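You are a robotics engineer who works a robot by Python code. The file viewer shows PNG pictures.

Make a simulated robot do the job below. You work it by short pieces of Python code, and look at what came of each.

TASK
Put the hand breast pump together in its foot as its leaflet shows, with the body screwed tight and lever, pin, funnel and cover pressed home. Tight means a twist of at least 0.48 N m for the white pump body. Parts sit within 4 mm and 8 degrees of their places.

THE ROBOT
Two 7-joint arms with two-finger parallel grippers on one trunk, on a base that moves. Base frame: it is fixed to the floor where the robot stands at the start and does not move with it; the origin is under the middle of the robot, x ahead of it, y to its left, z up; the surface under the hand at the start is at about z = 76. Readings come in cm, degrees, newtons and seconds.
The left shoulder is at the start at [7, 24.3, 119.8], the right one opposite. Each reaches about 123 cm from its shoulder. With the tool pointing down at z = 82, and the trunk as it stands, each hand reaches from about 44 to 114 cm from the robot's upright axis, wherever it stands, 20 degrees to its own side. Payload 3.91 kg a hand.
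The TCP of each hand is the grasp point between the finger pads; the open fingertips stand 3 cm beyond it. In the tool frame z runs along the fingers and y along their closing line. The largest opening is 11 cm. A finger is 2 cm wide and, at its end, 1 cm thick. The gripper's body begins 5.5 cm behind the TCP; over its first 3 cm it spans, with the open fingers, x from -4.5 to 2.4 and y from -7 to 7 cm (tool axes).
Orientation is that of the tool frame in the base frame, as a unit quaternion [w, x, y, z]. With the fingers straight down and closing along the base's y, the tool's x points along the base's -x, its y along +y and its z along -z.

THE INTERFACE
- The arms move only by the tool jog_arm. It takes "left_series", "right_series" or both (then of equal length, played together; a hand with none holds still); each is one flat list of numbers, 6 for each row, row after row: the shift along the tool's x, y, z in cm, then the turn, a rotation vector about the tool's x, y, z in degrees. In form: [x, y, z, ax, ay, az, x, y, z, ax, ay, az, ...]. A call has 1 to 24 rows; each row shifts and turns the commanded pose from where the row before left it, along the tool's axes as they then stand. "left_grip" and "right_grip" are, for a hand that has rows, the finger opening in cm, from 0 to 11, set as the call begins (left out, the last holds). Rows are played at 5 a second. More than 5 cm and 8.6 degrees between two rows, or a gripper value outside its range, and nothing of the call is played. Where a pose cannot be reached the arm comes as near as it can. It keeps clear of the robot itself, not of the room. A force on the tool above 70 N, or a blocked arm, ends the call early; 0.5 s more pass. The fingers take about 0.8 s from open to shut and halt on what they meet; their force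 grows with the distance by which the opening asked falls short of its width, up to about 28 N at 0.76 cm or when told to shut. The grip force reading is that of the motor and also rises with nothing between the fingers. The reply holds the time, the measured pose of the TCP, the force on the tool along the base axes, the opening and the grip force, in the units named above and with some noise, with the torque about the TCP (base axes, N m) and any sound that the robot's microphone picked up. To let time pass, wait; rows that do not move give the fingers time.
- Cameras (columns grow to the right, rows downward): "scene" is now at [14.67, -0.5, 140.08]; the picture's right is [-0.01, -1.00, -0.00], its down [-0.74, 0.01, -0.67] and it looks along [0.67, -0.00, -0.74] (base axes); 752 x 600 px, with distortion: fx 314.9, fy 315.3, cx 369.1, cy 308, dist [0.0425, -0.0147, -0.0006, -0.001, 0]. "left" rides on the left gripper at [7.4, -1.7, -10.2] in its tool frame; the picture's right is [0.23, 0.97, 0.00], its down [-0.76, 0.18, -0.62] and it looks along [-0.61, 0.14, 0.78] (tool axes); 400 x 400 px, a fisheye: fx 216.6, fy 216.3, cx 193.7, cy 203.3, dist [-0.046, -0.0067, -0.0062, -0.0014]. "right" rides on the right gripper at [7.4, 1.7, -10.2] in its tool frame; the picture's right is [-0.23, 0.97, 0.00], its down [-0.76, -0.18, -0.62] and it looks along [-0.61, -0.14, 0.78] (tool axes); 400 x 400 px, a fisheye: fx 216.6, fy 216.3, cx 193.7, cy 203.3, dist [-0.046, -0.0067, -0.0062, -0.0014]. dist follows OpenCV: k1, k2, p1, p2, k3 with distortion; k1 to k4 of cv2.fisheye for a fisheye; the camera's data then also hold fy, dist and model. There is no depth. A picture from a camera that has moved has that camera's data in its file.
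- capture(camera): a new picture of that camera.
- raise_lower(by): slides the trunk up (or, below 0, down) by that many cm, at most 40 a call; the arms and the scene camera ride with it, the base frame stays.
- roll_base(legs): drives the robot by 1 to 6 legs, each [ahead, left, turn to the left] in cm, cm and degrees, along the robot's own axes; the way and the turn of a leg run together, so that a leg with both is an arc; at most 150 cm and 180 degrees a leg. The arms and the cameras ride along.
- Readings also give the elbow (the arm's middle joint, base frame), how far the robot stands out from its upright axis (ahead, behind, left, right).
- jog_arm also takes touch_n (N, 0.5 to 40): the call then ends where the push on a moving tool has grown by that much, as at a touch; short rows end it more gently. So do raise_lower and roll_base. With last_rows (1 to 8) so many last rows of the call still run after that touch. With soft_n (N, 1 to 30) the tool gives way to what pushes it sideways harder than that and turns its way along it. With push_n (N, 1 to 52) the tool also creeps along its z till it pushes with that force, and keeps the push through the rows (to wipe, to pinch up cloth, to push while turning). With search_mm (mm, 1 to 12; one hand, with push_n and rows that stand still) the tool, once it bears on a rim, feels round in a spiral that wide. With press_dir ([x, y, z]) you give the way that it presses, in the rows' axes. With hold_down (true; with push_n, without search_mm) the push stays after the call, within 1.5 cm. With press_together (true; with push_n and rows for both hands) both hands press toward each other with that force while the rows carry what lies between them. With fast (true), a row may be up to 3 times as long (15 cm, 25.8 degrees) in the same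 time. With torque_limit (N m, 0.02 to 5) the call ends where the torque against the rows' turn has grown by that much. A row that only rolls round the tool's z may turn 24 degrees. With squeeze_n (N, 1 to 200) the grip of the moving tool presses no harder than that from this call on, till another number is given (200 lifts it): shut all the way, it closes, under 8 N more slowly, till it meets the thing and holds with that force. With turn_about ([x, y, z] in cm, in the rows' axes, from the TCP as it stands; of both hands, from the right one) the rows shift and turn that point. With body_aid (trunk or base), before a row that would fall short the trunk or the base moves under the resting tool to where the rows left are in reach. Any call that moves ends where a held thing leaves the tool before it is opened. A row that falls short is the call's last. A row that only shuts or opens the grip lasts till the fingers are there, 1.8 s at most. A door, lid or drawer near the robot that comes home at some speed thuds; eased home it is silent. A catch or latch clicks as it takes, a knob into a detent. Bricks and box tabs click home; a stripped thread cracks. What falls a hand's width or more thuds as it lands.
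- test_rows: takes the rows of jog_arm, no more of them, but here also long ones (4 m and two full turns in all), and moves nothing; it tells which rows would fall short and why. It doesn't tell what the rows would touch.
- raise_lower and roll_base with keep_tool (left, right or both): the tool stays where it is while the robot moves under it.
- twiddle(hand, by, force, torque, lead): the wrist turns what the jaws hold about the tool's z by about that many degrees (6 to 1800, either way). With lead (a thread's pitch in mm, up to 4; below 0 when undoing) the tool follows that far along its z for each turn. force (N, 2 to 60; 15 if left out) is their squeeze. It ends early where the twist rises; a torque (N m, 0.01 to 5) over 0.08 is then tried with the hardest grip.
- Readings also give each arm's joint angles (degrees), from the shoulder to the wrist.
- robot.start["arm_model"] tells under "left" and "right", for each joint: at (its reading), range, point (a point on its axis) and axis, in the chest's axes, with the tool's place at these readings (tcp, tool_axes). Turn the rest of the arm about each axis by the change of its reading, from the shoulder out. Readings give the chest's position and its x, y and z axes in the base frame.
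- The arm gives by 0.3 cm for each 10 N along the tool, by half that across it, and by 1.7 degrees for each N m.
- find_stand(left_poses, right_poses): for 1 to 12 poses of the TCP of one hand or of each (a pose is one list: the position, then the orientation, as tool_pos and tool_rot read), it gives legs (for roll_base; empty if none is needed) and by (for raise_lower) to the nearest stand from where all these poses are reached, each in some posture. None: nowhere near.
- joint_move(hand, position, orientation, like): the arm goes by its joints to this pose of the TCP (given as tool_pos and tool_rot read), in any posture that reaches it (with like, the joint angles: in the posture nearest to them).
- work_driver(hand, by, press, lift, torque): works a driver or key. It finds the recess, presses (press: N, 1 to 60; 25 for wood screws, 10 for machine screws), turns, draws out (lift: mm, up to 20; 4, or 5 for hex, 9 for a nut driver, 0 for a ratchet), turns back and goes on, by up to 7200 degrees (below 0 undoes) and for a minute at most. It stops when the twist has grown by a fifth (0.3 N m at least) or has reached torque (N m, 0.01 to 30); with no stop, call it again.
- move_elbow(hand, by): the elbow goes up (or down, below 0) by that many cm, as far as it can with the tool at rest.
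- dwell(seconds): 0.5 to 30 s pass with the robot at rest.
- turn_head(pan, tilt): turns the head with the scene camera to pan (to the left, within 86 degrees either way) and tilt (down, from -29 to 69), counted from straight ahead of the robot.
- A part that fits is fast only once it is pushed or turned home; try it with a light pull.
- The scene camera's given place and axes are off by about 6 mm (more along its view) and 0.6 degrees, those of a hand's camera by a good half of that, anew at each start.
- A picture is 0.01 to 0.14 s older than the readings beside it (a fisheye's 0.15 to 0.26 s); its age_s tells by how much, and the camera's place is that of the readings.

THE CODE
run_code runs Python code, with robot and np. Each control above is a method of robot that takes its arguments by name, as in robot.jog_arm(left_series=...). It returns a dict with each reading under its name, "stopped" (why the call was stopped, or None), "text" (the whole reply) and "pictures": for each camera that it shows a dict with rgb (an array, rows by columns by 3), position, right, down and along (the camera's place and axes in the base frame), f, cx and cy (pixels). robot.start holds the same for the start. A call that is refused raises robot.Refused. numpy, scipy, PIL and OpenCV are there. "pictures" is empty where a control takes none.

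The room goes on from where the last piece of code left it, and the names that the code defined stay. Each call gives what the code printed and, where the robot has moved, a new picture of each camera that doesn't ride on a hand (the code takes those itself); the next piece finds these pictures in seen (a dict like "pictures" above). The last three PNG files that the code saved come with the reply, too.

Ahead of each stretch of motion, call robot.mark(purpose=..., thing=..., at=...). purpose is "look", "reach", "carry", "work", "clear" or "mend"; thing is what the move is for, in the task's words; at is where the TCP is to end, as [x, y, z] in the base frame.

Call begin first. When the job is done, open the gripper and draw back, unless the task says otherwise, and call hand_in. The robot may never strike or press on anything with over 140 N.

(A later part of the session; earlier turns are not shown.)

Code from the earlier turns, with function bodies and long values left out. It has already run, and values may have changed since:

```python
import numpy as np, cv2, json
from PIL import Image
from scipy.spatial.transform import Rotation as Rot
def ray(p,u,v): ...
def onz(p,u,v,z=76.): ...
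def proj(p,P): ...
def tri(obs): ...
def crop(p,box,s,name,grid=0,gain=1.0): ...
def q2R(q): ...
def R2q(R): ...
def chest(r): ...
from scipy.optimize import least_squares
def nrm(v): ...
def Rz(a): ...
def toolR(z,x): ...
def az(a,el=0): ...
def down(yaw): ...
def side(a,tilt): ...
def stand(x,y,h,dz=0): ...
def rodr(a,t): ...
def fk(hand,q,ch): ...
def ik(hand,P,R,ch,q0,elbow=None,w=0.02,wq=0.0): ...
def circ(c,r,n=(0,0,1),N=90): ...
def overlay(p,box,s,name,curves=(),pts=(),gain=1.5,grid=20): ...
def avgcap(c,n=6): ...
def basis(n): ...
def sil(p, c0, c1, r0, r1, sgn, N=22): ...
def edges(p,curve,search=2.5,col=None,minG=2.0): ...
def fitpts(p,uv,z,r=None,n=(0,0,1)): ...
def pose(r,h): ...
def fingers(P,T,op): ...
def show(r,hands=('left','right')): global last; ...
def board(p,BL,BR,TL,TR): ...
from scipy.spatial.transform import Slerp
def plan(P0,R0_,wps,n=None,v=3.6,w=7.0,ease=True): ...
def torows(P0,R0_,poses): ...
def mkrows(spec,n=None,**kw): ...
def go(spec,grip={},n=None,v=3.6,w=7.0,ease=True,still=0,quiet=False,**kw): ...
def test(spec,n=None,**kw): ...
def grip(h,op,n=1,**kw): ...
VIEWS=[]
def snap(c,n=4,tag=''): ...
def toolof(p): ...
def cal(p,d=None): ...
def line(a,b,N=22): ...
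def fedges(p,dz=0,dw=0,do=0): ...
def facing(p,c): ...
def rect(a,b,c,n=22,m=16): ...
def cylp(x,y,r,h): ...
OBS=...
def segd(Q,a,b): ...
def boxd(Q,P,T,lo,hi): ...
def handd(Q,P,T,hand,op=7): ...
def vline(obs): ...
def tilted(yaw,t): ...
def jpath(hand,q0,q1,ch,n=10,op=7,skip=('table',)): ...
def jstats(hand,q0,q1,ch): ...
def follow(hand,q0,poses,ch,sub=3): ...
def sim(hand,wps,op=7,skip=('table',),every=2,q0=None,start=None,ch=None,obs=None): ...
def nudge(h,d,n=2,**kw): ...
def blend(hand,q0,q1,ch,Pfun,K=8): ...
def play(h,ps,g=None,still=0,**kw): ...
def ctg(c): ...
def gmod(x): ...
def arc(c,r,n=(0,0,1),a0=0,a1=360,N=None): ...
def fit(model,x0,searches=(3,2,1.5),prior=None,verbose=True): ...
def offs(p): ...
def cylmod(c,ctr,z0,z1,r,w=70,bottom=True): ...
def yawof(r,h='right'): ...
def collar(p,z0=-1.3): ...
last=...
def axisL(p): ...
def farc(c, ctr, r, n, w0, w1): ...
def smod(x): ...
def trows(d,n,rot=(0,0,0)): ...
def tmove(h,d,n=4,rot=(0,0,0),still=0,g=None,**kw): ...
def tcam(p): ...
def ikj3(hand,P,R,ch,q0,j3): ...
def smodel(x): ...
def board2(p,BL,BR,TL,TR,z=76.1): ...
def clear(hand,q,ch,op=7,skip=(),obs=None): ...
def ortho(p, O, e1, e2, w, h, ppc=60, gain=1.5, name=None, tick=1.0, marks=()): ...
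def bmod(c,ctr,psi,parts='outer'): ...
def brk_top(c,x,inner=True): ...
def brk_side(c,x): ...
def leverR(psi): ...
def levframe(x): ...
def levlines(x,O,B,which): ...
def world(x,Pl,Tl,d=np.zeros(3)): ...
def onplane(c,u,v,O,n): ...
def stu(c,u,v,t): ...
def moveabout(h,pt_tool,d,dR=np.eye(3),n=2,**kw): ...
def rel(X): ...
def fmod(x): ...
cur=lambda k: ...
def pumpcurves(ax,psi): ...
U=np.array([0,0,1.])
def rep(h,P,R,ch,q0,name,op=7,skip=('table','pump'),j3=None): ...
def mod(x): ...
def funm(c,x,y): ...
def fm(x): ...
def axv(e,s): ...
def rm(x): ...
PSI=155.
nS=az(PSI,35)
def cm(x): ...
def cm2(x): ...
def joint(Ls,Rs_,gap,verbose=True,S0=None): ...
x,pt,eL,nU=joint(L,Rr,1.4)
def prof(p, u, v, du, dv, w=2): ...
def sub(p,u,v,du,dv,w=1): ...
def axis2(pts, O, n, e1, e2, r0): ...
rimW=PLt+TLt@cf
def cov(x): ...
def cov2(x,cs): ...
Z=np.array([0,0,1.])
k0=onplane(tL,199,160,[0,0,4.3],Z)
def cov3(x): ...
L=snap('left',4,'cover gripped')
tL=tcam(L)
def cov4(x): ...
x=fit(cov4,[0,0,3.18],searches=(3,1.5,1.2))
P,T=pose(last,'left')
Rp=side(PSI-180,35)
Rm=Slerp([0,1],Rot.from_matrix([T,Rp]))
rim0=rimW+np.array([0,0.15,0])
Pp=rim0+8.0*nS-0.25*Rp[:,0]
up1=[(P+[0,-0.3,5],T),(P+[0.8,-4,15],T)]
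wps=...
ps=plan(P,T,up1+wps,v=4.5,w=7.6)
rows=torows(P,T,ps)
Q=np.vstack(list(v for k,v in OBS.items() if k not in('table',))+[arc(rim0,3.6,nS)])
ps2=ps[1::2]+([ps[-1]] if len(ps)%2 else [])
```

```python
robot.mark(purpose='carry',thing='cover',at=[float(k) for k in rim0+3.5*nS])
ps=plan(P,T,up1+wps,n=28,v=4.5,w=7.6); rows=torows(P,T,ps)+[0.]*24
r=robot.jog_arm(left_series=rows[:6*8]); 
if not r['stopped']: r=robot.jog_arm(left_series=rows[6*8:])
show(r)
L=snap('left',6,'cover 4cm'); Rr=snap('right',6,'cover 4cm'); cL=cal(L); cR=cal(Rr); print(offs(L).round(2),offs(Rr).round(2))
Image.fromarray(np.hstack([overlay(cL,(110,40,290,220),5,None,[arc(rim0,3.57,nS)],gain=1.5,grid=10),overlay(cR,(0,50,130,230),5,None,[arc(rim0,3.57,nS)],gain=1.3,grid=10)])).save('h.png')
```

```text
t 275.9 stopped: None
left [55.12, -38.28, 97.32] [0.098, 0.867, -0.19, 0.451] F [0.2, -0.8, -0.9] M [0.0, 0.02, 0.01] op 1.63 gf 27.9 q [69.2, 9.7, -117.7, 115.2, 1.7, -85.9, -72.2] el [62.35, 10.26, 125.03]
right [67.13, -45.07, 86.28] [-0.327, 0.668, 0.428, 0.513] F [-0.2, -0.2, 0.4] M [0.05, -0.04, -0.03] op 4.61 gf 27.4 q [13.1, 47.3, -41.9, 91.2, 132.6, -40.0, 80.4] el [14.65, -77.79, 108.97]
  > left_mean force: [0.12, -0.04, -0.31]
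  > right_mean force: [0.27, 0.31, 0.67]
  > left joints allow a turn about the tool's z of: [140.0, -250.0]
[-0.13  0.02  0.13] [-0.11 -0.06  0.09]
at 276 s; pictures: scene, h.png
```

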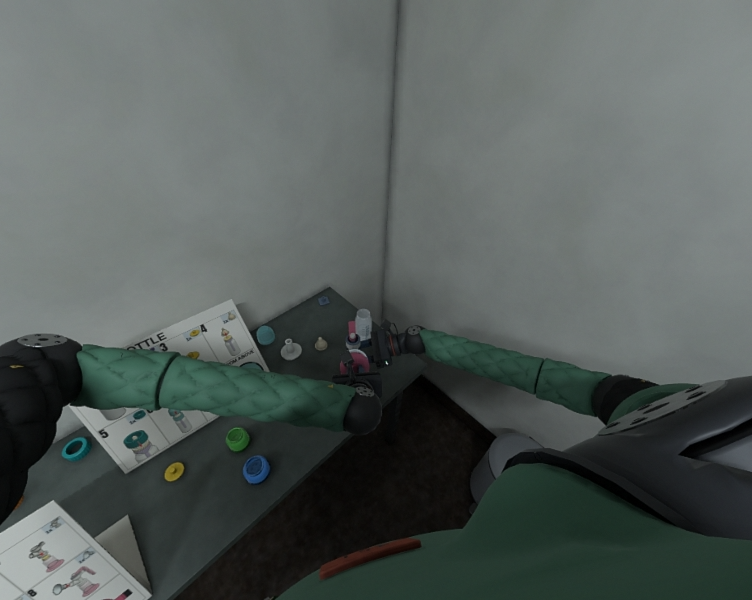

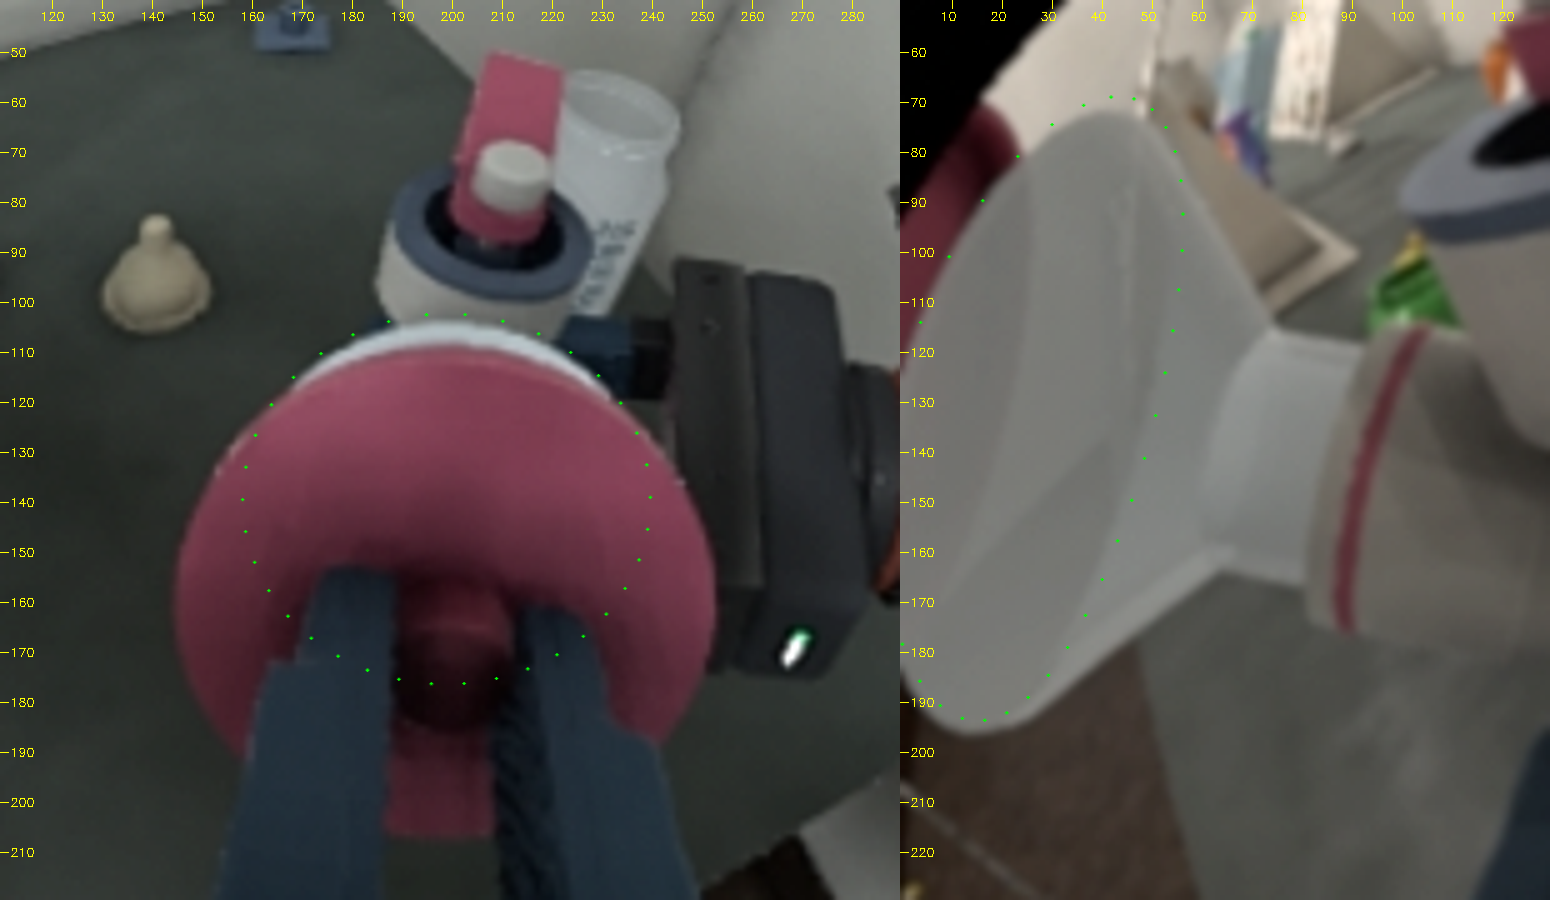

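```python
tL=tcam(L); PLt,TLt=toolof(L)
# rim in the right camera
def rimR(x):
    c=rim0+x[0]*nS+x[1]*eL+x[2]*nU; n=nrm(nS+np.radians(x[3])*eL+np.radians(x[4])*nU)
    return [(cR,farc(cR,c,3.57,n,-80,-20)),(cR,farc(cR,c,3.57,n,40,78)),(cR,sil(cR,c-3.1*n,c-3.9*n,1.27,1.27,1)),(cR,sil(cR,c-3.1*n,c-3.9*n,1.27,1.27,-1)),(cR,farc(cR,c-4.45*n,1.65,n,-60,60))]
print([proj(cR,k[1])[[0,-1]].round(0).tolist() for k in rimR(np.zeros(5))])
xr=fit(rimR,[0,0,-0.15,0,0],searches=(3,2,1.5),prior=lambda x:[x[3]*1,x[4]*1])
# rim and cup flange in the left camera
def rimL(x):
    c=rim0+x[0]*nS+x[1]*eL+x[2]*nU; fl=c-4.45*nS-4.08*az(PSI)+(93.45-90.74)*U+x[3]*eL+x[4]*nU
    return [(cL,farc(cL,c,3.57,nS,-42,42)),(cL,farc(cL,fl,2.24,U,60,150)),(cL,farc(cL,fl,2.24,U,210,300)),(cL,farc(cL,fl-0.25*U,2.24,U,-60,60))]
xl=fit(rimL,[0,0,-0.15,0,0],searches=(3,2,1.5),prior=lambda x:[x[0]*10,x[3]*3,x[4]*3])
def cov5(x):
    o=np.array(x[:3]); return [(tL,farc(tL,o,x[3],Z,45,100)),(tL,farc(tL,o,x[3],Z,-100,-45)),(tL,farc(tL,o,x[3],Z,172,188)),(tL,farc(tL,o+x[4]*Z,x[3],Z,-30,30))]
xc=fit(cov5,[0.25,0,3.1,3.84,0.95],searches=(2,1.5,1.2),prior=lambda x:[(x[2]-3.1)*100])
cv=PLt+TLt@(xc[:3]+xc[4]*Z)-rim0; print('cover edge centre',round(cv@nS,2),round(cv@eL,2),round(cv@nU,2),'axis',(-TLt[:,2]@eL*57.3).round(1),(-TLt[:,2]@nU*57.3).round(1))
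cw=[PLt+k[1]@TLt.T for k in cov5(xc)]
Image.fromarray(np.hstack([overlay(cL,(130,60,270,220),6,None,[k[1] for k in rimL(xl)]+cw,gain=1.5,grid=10),overlay(cR,(0,50,130,210),6,None,[k[1] for k in rimR(xr)]+[arc(rim0+cv,xc[3],TLt[:,2])],gain=1.3,grid=10)])).save('h.png')
```

```text
[[[16.0, 194.0], [-4.0, 155.0]], [[24.0, 80.0], [46.0, 69.0]], [[69.0, 161.0], [83.0, 164.0]], [[81.0, 114.0], [95.0, 117.0]], [[89.0, 170.0], [104.0, 113.0]]]
fit [ 0.04  0.1  -0.14 -0.93 -0.89] rms 0.41 n [13, 21, 22, 22, 24]
fit [-0.04  0.05 -0.16  0.    0.14] rms 0.27 n [22, 22, 20, 24]
fit [ 0.29 -0.03  3.1   3.85  0.91] rms 0.29 n [22, 22, 22, 20]
cover edge centre 3.28 -0.05 -0.08 axis 0.3 0.0
at 276 s; pictures: h.png
```

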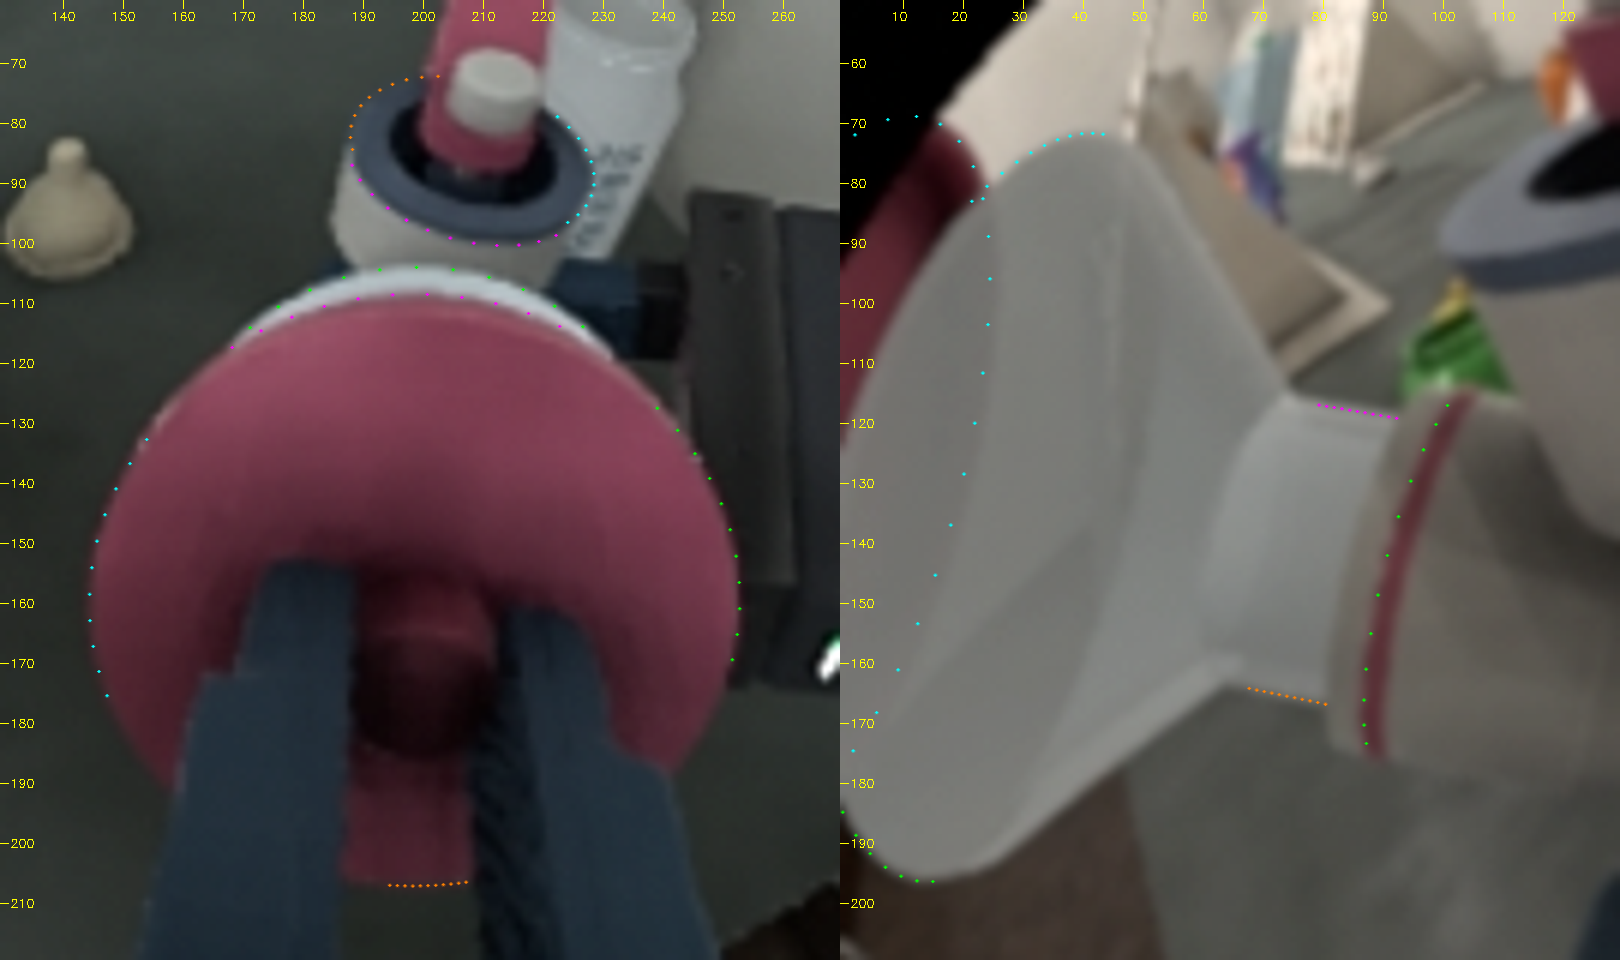

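```python
r=nudge('left',-2.75*nS+0.11*eL-0.07*nU,n=4,still=4,touch_n=4)
L=snap('left',6,'cover 5mm'); Rr=snap('right',6,'cover 5mm'); cL=cal(L); cR=cal(Rr); print(offs(L).round(2),offs(Rr).round(2))
PLt,TLt=toolof(L); cv=PLt+TLt@(xc[:3]+xc[4]*Z)-rim0; print('cover edge centre',round(cv@nS,2),round(cv@eL,2),round(cv@nU,2))
Image.fromarray(np.hstack([crop(cL,(130,60,270,220),6,None,gain=1.5,grid=10),crop(cR,(0,55,80,215),6,None,gain=1.4,grid=10),overlay(cR,(0,55,80,215),6,None,[arc(rim0+cv,xc[3],TLt[:,2]),arc(rim0+xr[0]*nS+xr[1]*eL+xr[2]*nU,3.57,nS)],gain=1.4,grid=10)])).save('h.png')
```

```text
t 278.1 stopped: None
left [56.98, -39.34, 95.53] [0.098, 0.867, -0.19, 0.451] F [0.4, 0.2, -0.6] M [0.01, -0.01, -0.03] op 1.63 gf 27.7 q [68.7, 9.2, -117.6, 111.7, 1.5, -83.1, -72.3] el [62.09, 10.25, 124.44]
  > left_mean force: [-0.2, 0.38, -0.39]
  > right_mean force: [0.05, 0.1, 0.63]
  > left joints allow a turn about the tool's z of: [140.0, -250.0]
[-0.22  0.02 -0.14] [-0.11 -0.07  0.09]
cover edge centre 0.59 0.09 -0.06
at 278 s; pictures: scene, h.png
```

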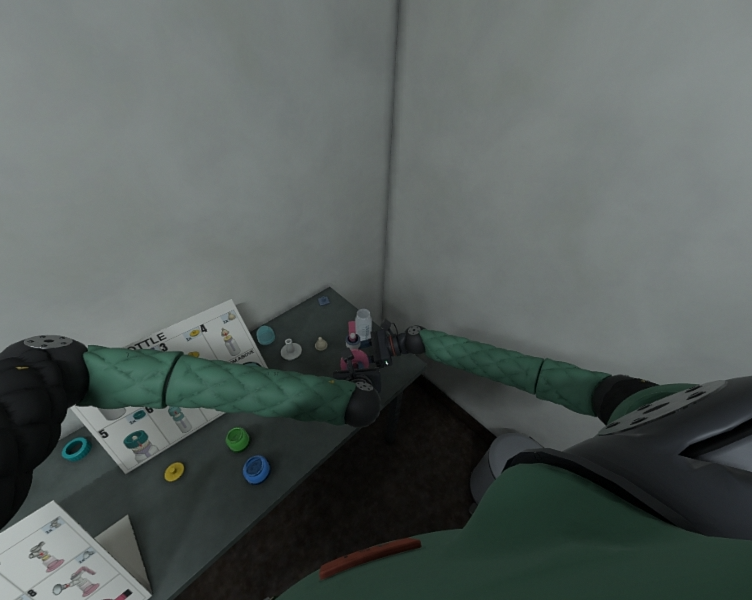

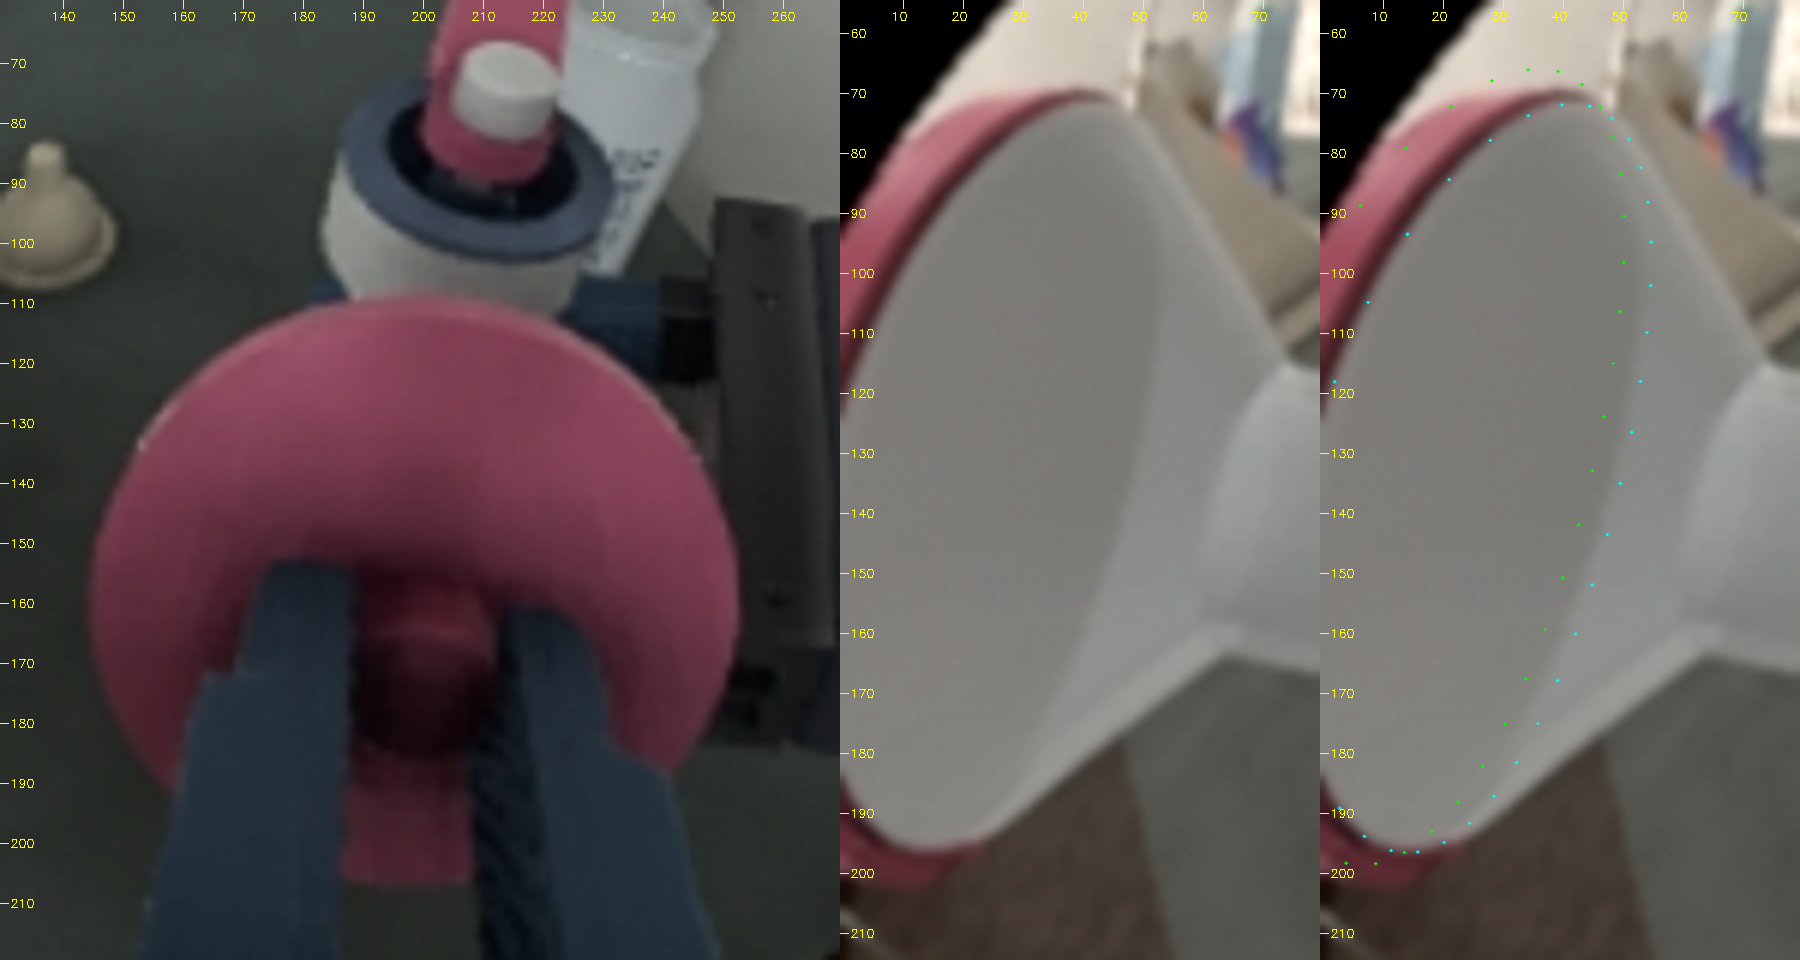

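```python
xr=fit(rimR,xr,searches=(1.5,1.2),prior=lambda x:[x[3]*1,x[4]*1])
nF=nrm(nS+np.radians(xr[3])*eL+np.radians(xr[4])*nU); cF=rim0+xr[0]*nS+xr[1]*eL+xr[2]*nU
# left camera: flange gives the rim
def rimL2(x):
    c=rim0+x[0]*nS+x[1]*eL+x[2]*nU; fl=c-4.45*nS-4.08*az(PSI)+(93.45-90.74)*U+xl[3]*eL+xl[4]*nU
    return [(cL,farc(cL,fl,2.24,U,60,150)),(cL,farc(cL,fl,2.24,U,210,300)),(cL,farc(cL,fl-0.25*U,2.24,U,-60,60))]
xl2=fit(rimL2,[xl[0],xl[1],xl[2]],searches=(3,2,1.5),prior=lambda x:[(x[0]-(cv@nS-0.3))*10])
lat=cv@eL-xl2[1]; print('left camera: cover minus rim: gap %.2f lat %.2f up %.2f'%(cv@nS-xl2[0],lat,cv@nU-xl2[2]))
pts=[sub(Rr,39,69.3,0,1),sub(Rr,44,70.3,-0.4,1),sub(Rr,30,70.3,0.1,1),sub(Rr,11,202,0,1),sub(Rr,17,200.3,0.5,1),sub(Rr,4,201.5,0,1)]; print(np.round(pts,1).tolist())
def f(x):
    c=cF+x[0]*nS+x[1]*eL+x[2]*nU
    cur=np.vstack([proj(cR,arc(c+k*nS,x[3],nS,N=1440)) for k in (0,)])
    o=[np.linalg.norm(cur-np.array(p),axis=1).min() for p in (pts[0],pts[1],pts[3],pts[4])]
    return o+[(x[1]-lat)*20,(x[3]-3.85)*10]
s=least_squares(f,[0.3,lat,-0.1,3.85],diff_step=None,x_scale=0.1,jac='3-point',method='trf'); print(s.x.round(2),np.round(s.fun,2))
from scipy.optimize import minimize
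s=minimize(lambda x:np.sum(np.square(f(x))),[0.3,lat,-0.1,3.85],method='Nelder-Mead'); print(s.x.round(2),np.round(f(s.x),2))
c=cF+s.x[0]*nS+s.x[1]*eL+s.x[2]*nU
Image.fromarray(np.hstack([overlay(cR,(0,55,70,125),10,None,[arc(c,s.x[3],nS,N=200),arc(cF,3.57,nF,N=200)],gain=1.4,grid=10),overlay(cR,(0,145,70,215),10,None,[arc(c,s.x[3],nS,N=200),arc(cF,3.57,nF,N=200)],gain=1.4,grid=10)])).save('h.png')
```

```text
fit [ 0.03  0.1  -0.12 -1.05 -0.84] rms 0.39 n [13, 17, 22, 22, 24]
fit [0.2  0.1  0.07] rms 0.49 n [22, 21, 23]
left camera: cover minus rim: gap 0.40 lat -0.01 up -0.13
[[39.0, 69.2], [44.1, 70.0], [30.1, 71.6], [11.0, 202.4], [16.2, 198.7], [4.0, 201.6]]
[ 0.41 -0.01 -0.16  3.88] [0.45 0.52 0.62 0.64 0.07 0.31]
[ 0.39 -0.01 -0.16  3.87] [0.41 0.45 0.66 0.7  0.05 0.24]
at 278 s; pictures: h.png
```

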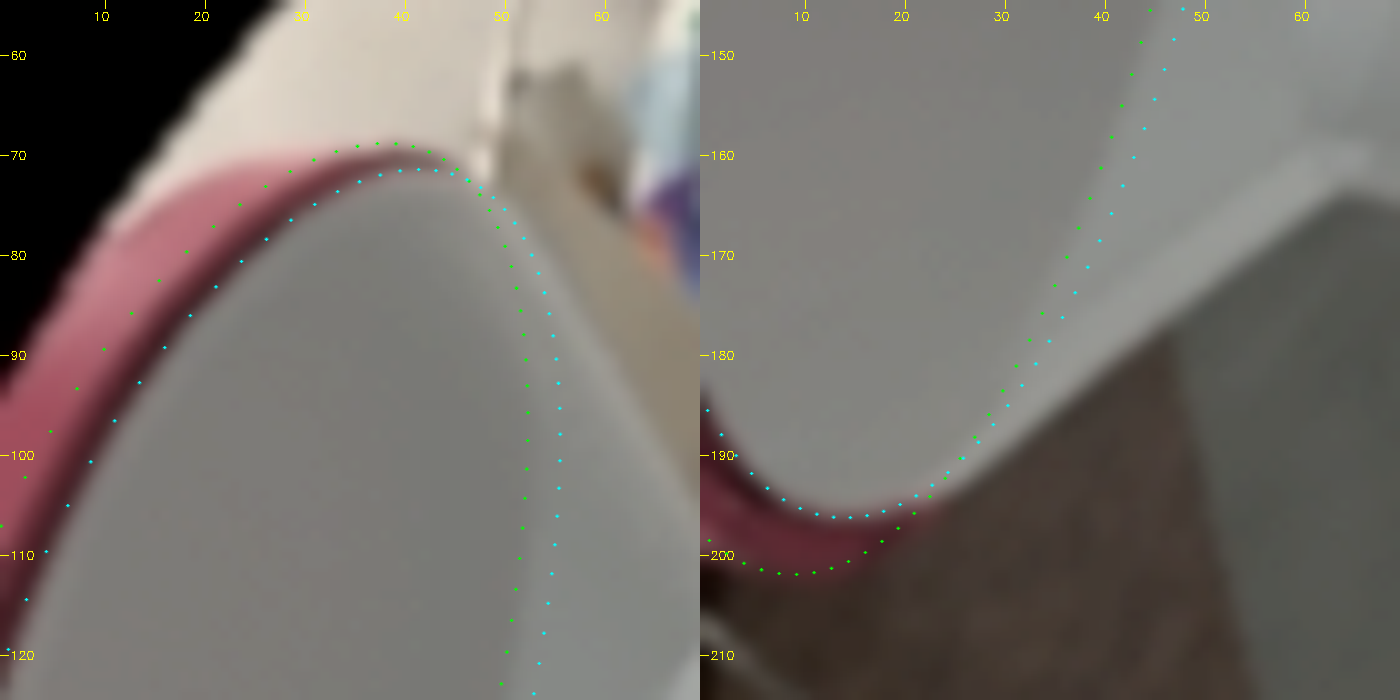

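```python
P,T=pose(last,'left')
robot.mark(purpose='work',thing='cover',at=[float(k) for k in P-1.0*nS])
rows=[float(k) for k in T.T@(0.14*nU+0.01*eL)]+[0,0,0]+([float(k) for k in T.T@(-0.13*nS)]+[0,0,0])*14
r=robot.jog_arm(left_series=rows,touch_n=8); show(r)
print('went',((pose(r,'left')[0]-P)@-nS).round(2))
Rp_=Rr; L=snap('left',4,'cover on'); Rr=snap('right',4,'cover on')
Image.fromarray(np.hstack([crop(L,(130,60,270,220),6,None,gain=1.5,grid=10),crop(Rr,(0,55,130,215),6,None,gain=1.4,grid=10)])).save('h.png')
```

```text
t 281.2 stopped: stopped in row 13 (left hand): the force on the tool changed by as much as was asked; the commanded pose now lies on the row's line, as far along as the tool got
left [57.85, -39.64, 95.1] [0.099, 0.867, -0.192, 0.45] F [-1.3, 1.3, 4.3] M [0.08, 0.09, -0.06] op 1.64 gf 28.2 q [68.6, 9.1, -117.4, 110.4, 1.5, -81.7, -72.6] el [62.18, 9.99, 124.75]
right [67.14, -45.07, 86.27] [-0.327, 0.666, 0.431, 0.514] F [-0.4, -1.6, -1.2] M [0.11, -0.24, 0.17] op 4.61 gf 27.4 q [13.1, 47.2, -41.9, 91.2, 132.6, -40.1, 80.2] el [14.65, -77.79, 108.97]
  > left joints allow a turn about the tool's z of: [140.0, -240.0]
  > heard: snap
  > stopped in row 13 (left hand): the force on the tool changed by as much as was asked; the commanded pose now lies on the row's line, as far along as the tool got
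went 1.0
at 281 s; pictures: scene, h.png
```

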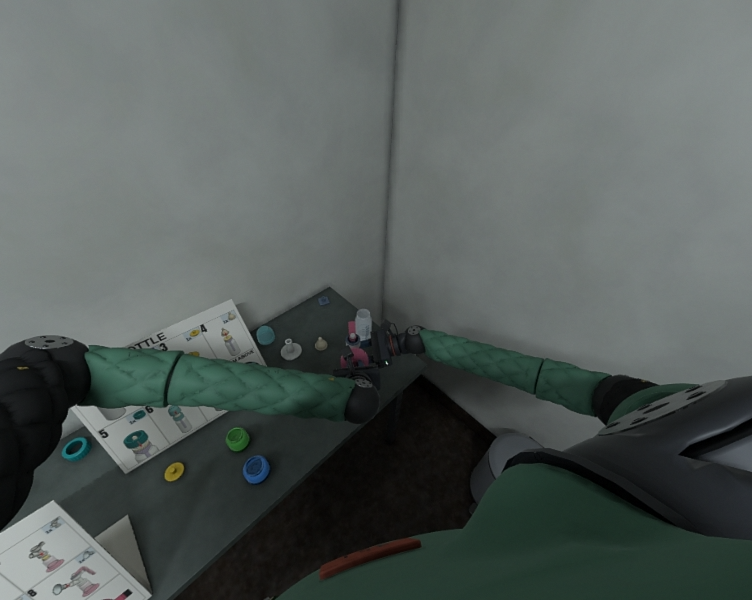

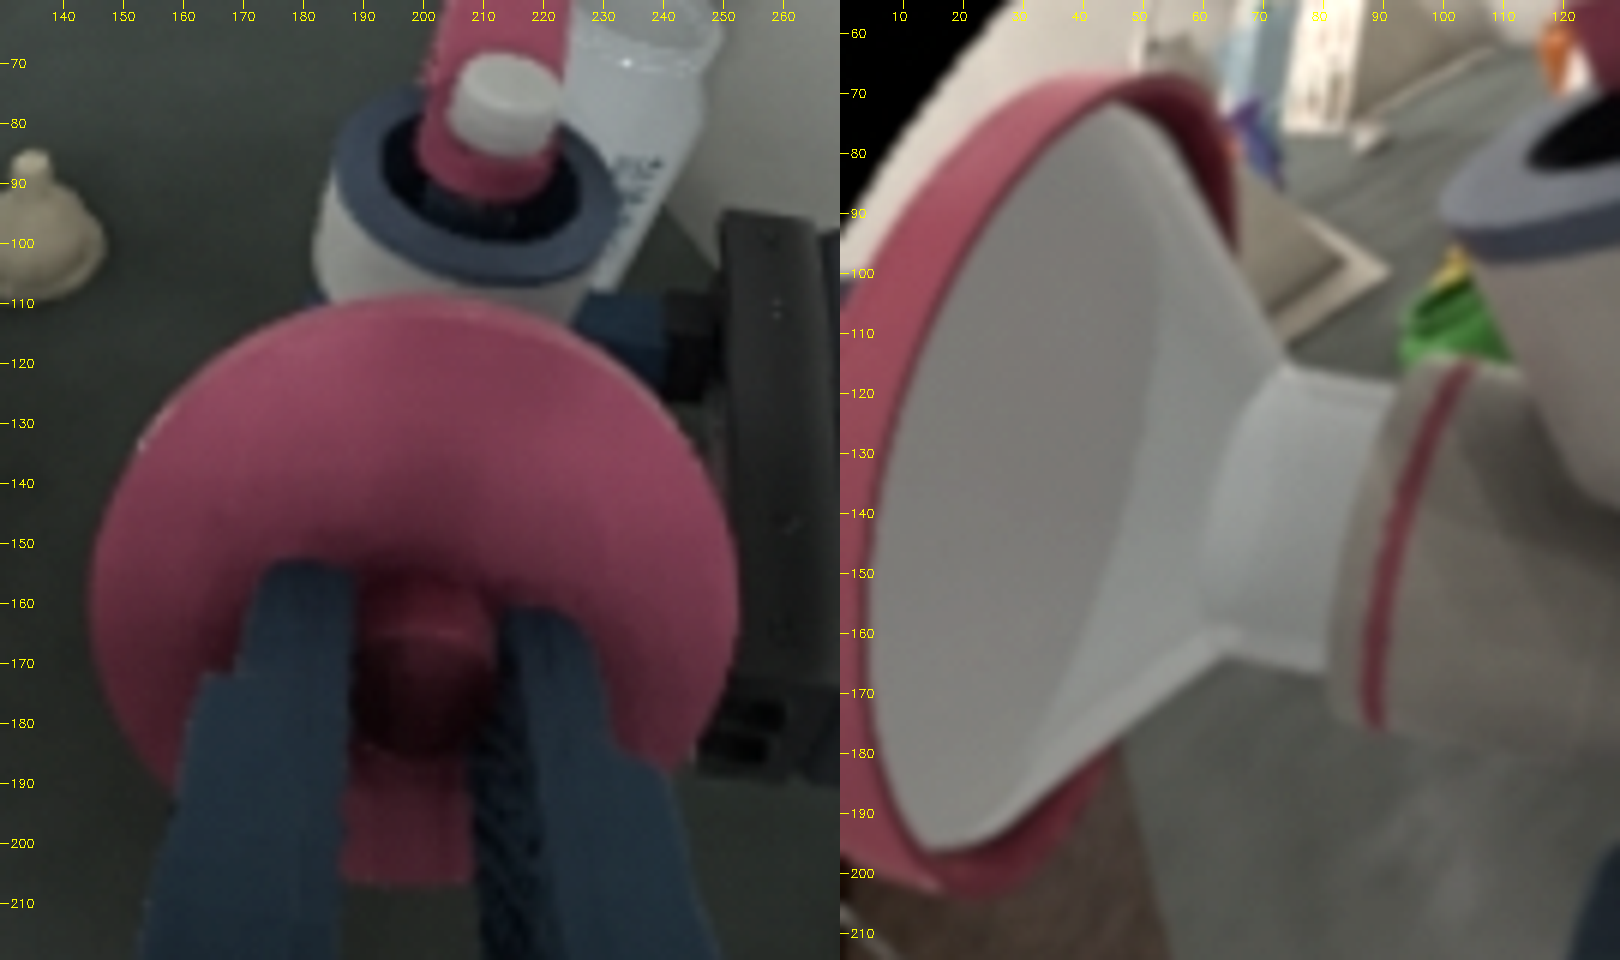

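```python
P,T=pose(last,'left'); Pe=P-11*T[:,2]+np.array([2.5,6,1.5])
robot.mark(purpose='clear',thing='cover',at=[float(k) for k in Pe])
r=play('left',[(P-0.15*T[:,2],T)]*2+plan(P-0.15*T[:,2],T,[(P-4.5*T[:,2],T),(Pe,T)]),g=4.0)
Rr=snap('right',4,'cover released')
P,T=pose(last,'right'); Pe=P-13*T[:,2]+0.5*U
robot.mark(purpose='clear',thing='white pump body',at=[float(k) for k in Pe])
r=play('right',[(P,T)]*3+plan(P,T,[(Pe,T)],n=6),g=6.4,still=4); show(r,('left',))
L=snap('left',6,'end'); R2=snap('right',6,'end'); S=snap('scene',6,'end')
Image.fromarray(np.hstack([crop(R2,(60,0,300,240),4,None,gain=1.3,grid=20),crop(L,(130,0,330,240),4,None,gain=1.5,grid=20)])).save('h.png')
crop(Rr,(0,20,320,230),4,'t.png',gain=1.3,grid=20)
```

```text
t 283.3 stopped: None
left [51.8, -30.01, 102.89] [0.099, 0.867, -0.192, 0.449] F [-0.1, -0.6, 0.0] M [-0.01, 0.02, 0.02] op 4.04 gf 0.1 q [72.4, 17.3, -118.6, 128.8, 1.0, -91.2, -72.5] el [62.82, 17.33, 128.19]
  > left joints allow a turn about the tool's z of: [140.0, -270.0]
t 286.2 stopped: None
right [62.02, -56.4, 90.12] [-0.328, 0.668, 0.428, 0.513] F [-0.3, -0.2, -0.6] M [0.04, 0.06, -0.01] op 6.44 gf 0.0 q [5.3, 56.6, -33.3, 93.8, 140.6, -46.6, 75.8] el [8.82, -83.08, 114.77]
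  > left_mean force: [-0.14, 0.01, 0.03]
  > right_mean force: [0.29, 0.32, 0.05]
  > right joints allow a turn about the tool's z of: [110.0, -260.0]
t 286.2 stopped: None
left [51.85, -29.98, 102.9] [0.098, 0.867, -0.192, 0.45] F [0.4, 0.4, 0.4] M [0.0, 0.01, 0.02] op 4.04 gf 0.0 q [72.3, 17.5, -118.7, 128.7, 0.9, -91.1, -72.4] el [63.0, 17.65, 128.01]
  > left_mean force: [-0.14, 0.01, 0.03]
  > right_mean force: [0.29, 0.32, 0.05]
  > right joints allow a turn about the tool's z of: [110.0, -260.0]
at 286 s; pictures: scene, h.png, t.png
```

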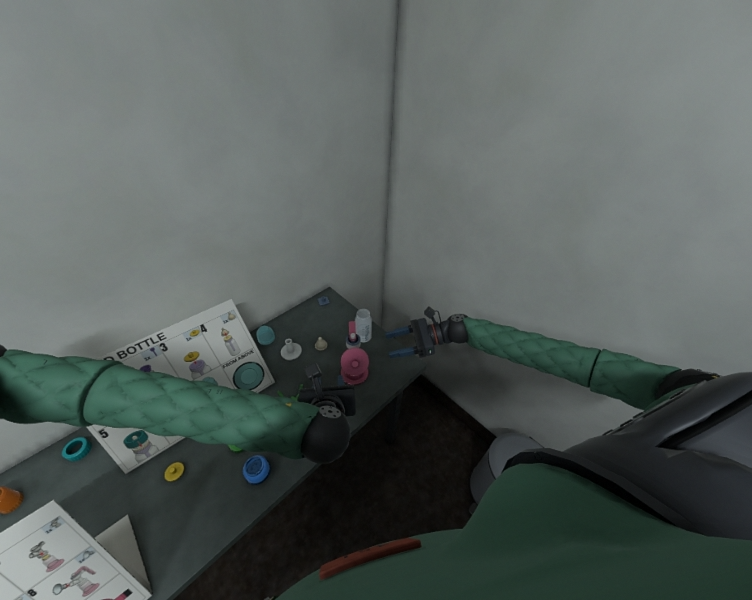

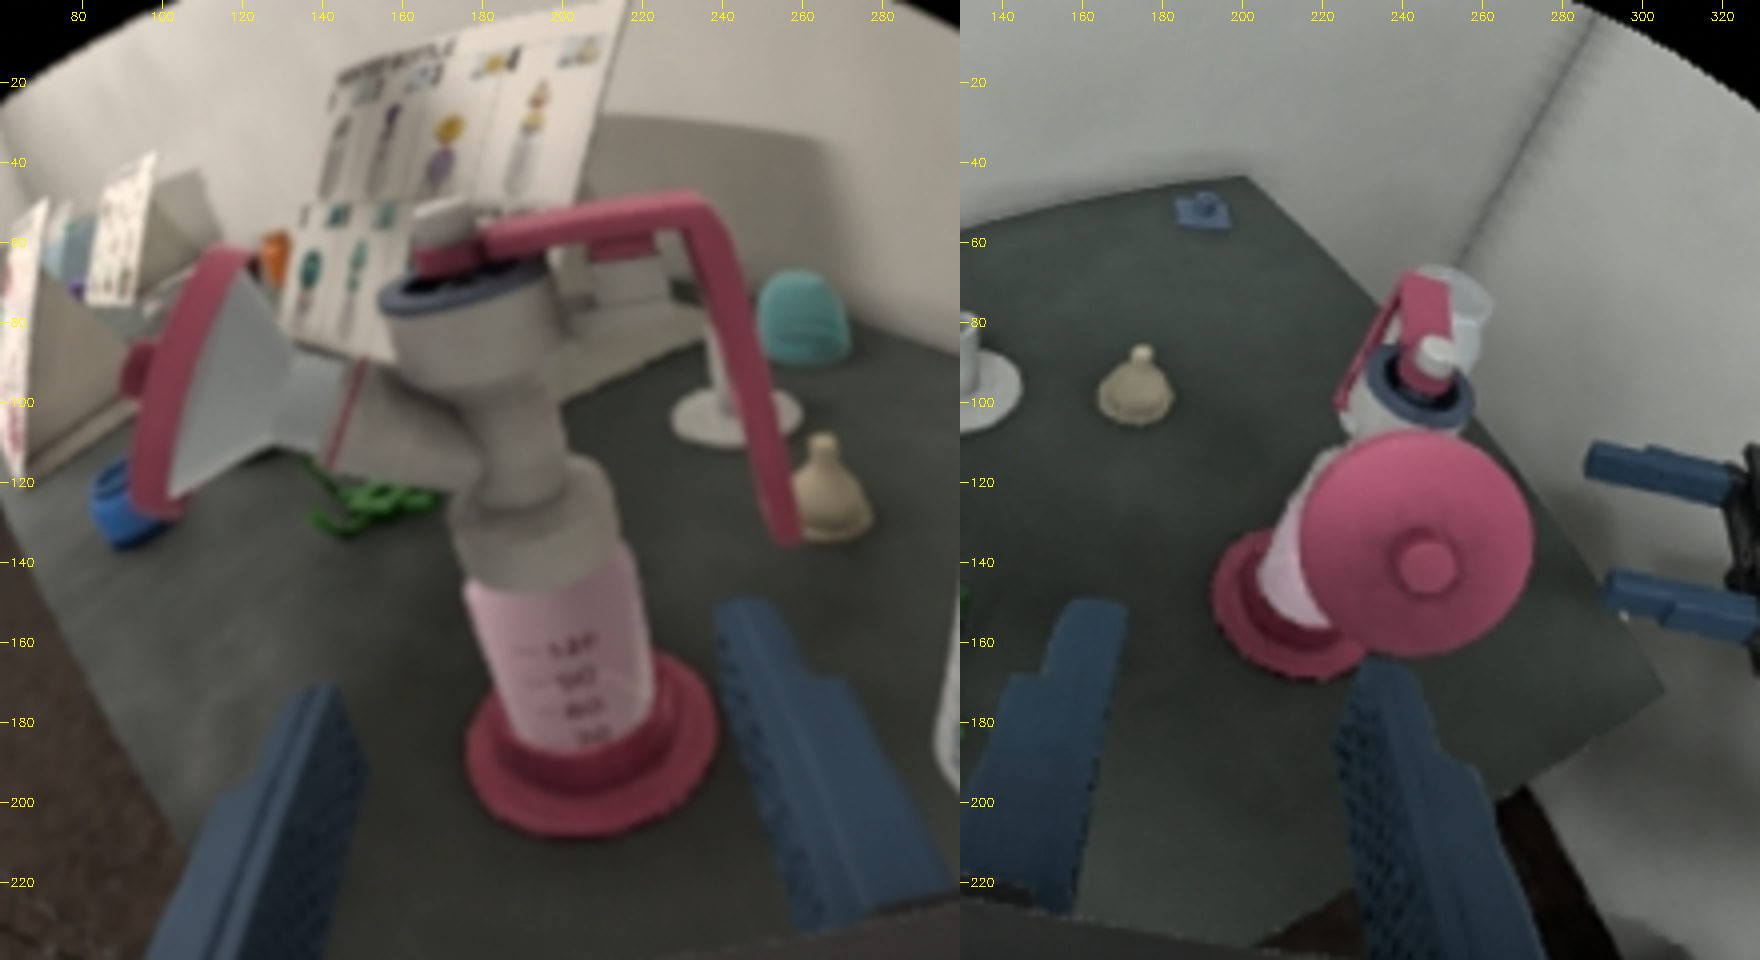

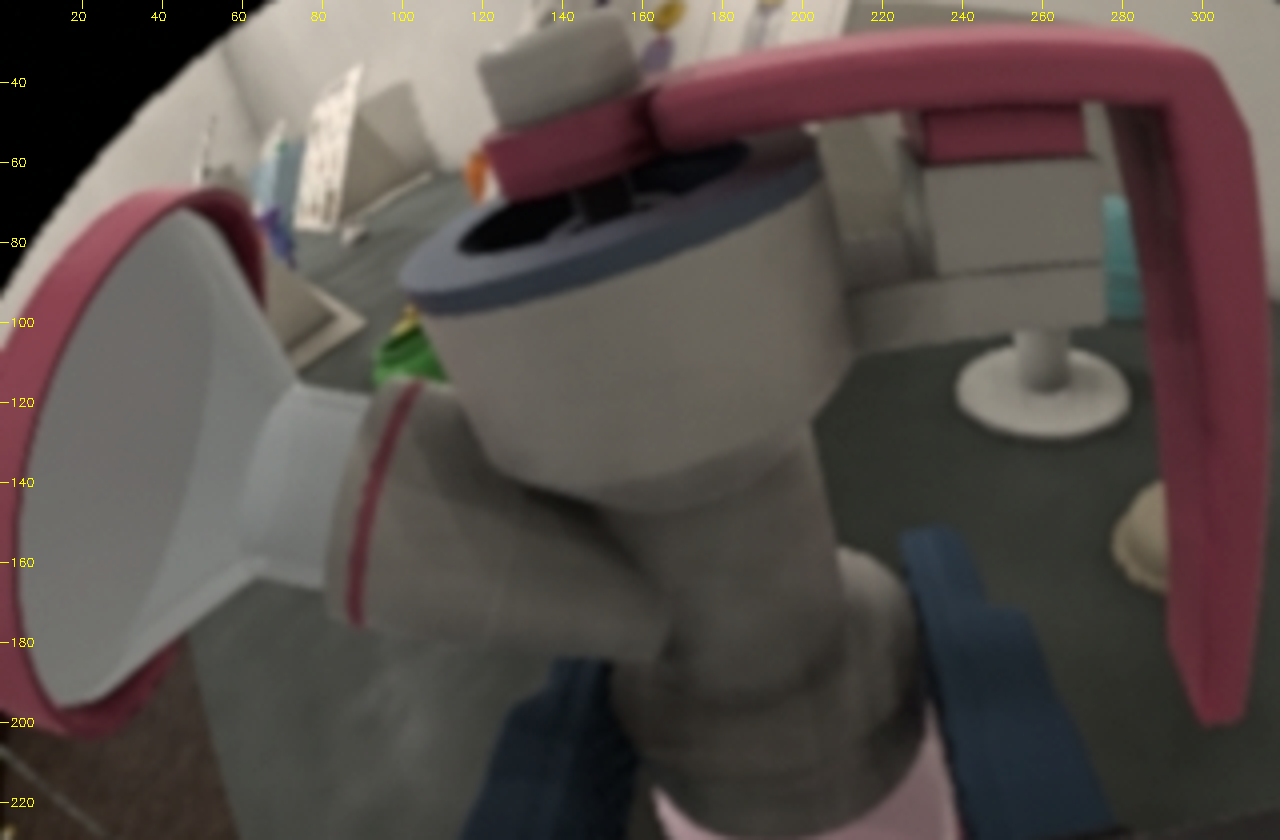

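```python
cR=cal(R2); cL=cal(L)
def endm(x):
    o=np.array([x[0],x[1],76.]); n=nrm(np.array([np.radians(x[2]),np.radians(x[3]),1])); f=np.array([x[4],x[5],76.1]); h=x[6]
    return [(cR,sil(cR,o+4*n,o+7.5*n,2.58,2.58,s)) for s in (-1,1)]+[(cR,farc(cR,o+(8.88+h)*n,2.34,n,-60,60)),(cR,farc(cR,o+(17.2+h)*n,2.24,n,-70,70)),(cR,farc(cR,f,4.59,U,-90,90)),
            (cL,farc(cL,o+(17.45+h)*n,2.24,n,60,140)),(cL,farc(cL,o+(17.45+h)*n,2.24,n,220,300)),(cL,farc(cL,f,4.59,U,-100,0))]
x=fit(endm,[67.6,-44.05,0,0,67.6,-44.05,0],searches=(3,2,1.5))
print('tilt deg',np.hypot(x[2],x[3]).round(1),'bottle minus foot',(x[:2]-x[4:6]).round(2),'height change',x[6].round(2))
m=endm(x)
Image.fromarray(np.hstack([overlay(cR,(130,40,270,220),5,None,[k[1] for k in m[:5]],gain=1.3),overlay(cL,(170,40,310,220),5,None,[k[1] for k in m[5:]],gain=1.5)])).save('h.png')
for i in (2,9,19):
    c=cal(VIEWS[i]); print(i,proj(c,[[33.7,59.5,76],[41.8,17.6,76],[49.3,62.5,102],[57,20.8,102]]).round(0).tolist())
c=cal(VIEWS[2]); O=np.array([33.7,59.5,76.]); e1=nrm(np.array([41.8,17.6,76])-O); e2=nrm(np.array([49.3,62.5,102])-O)
ortho(c,O,e1,e2,(-1,44),(-1,32),ppc=30,gain=1.1,name='t.png',tick=100)
Image.fromarray(np.hstack([crop(VIEWS[73],(0,200,450,600),2,None,gain=1.3),crop(S,(0,200,450,600),2,None,gain=1.3)])).save('s.png')
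```

```text
fit [ 67.21 -44.88   0.92   2.32  67.51 -44.08   0.25] rms 0.49 n [22, 22, 24, 27, 36, 22, 20, 21]
tilt deg 2.5 bottle minus foot [-0.3 -0.8] height change 0.25
2 [[-105.0, 665.0], [195.0, 487.0], [-142.0, 460.0], [96.0, 343.0]]
9 [[-105.0, 665.0], [195.0, 487.0], [-141.0, 460.0], [96.0, 343.0]]
19 [[733.0, 11.0], [71.0, 583.0], [12051.0, -4390.0], [-100.0, 436.0]]
at 286 s; pictures: h.png, t.png, s.png
```

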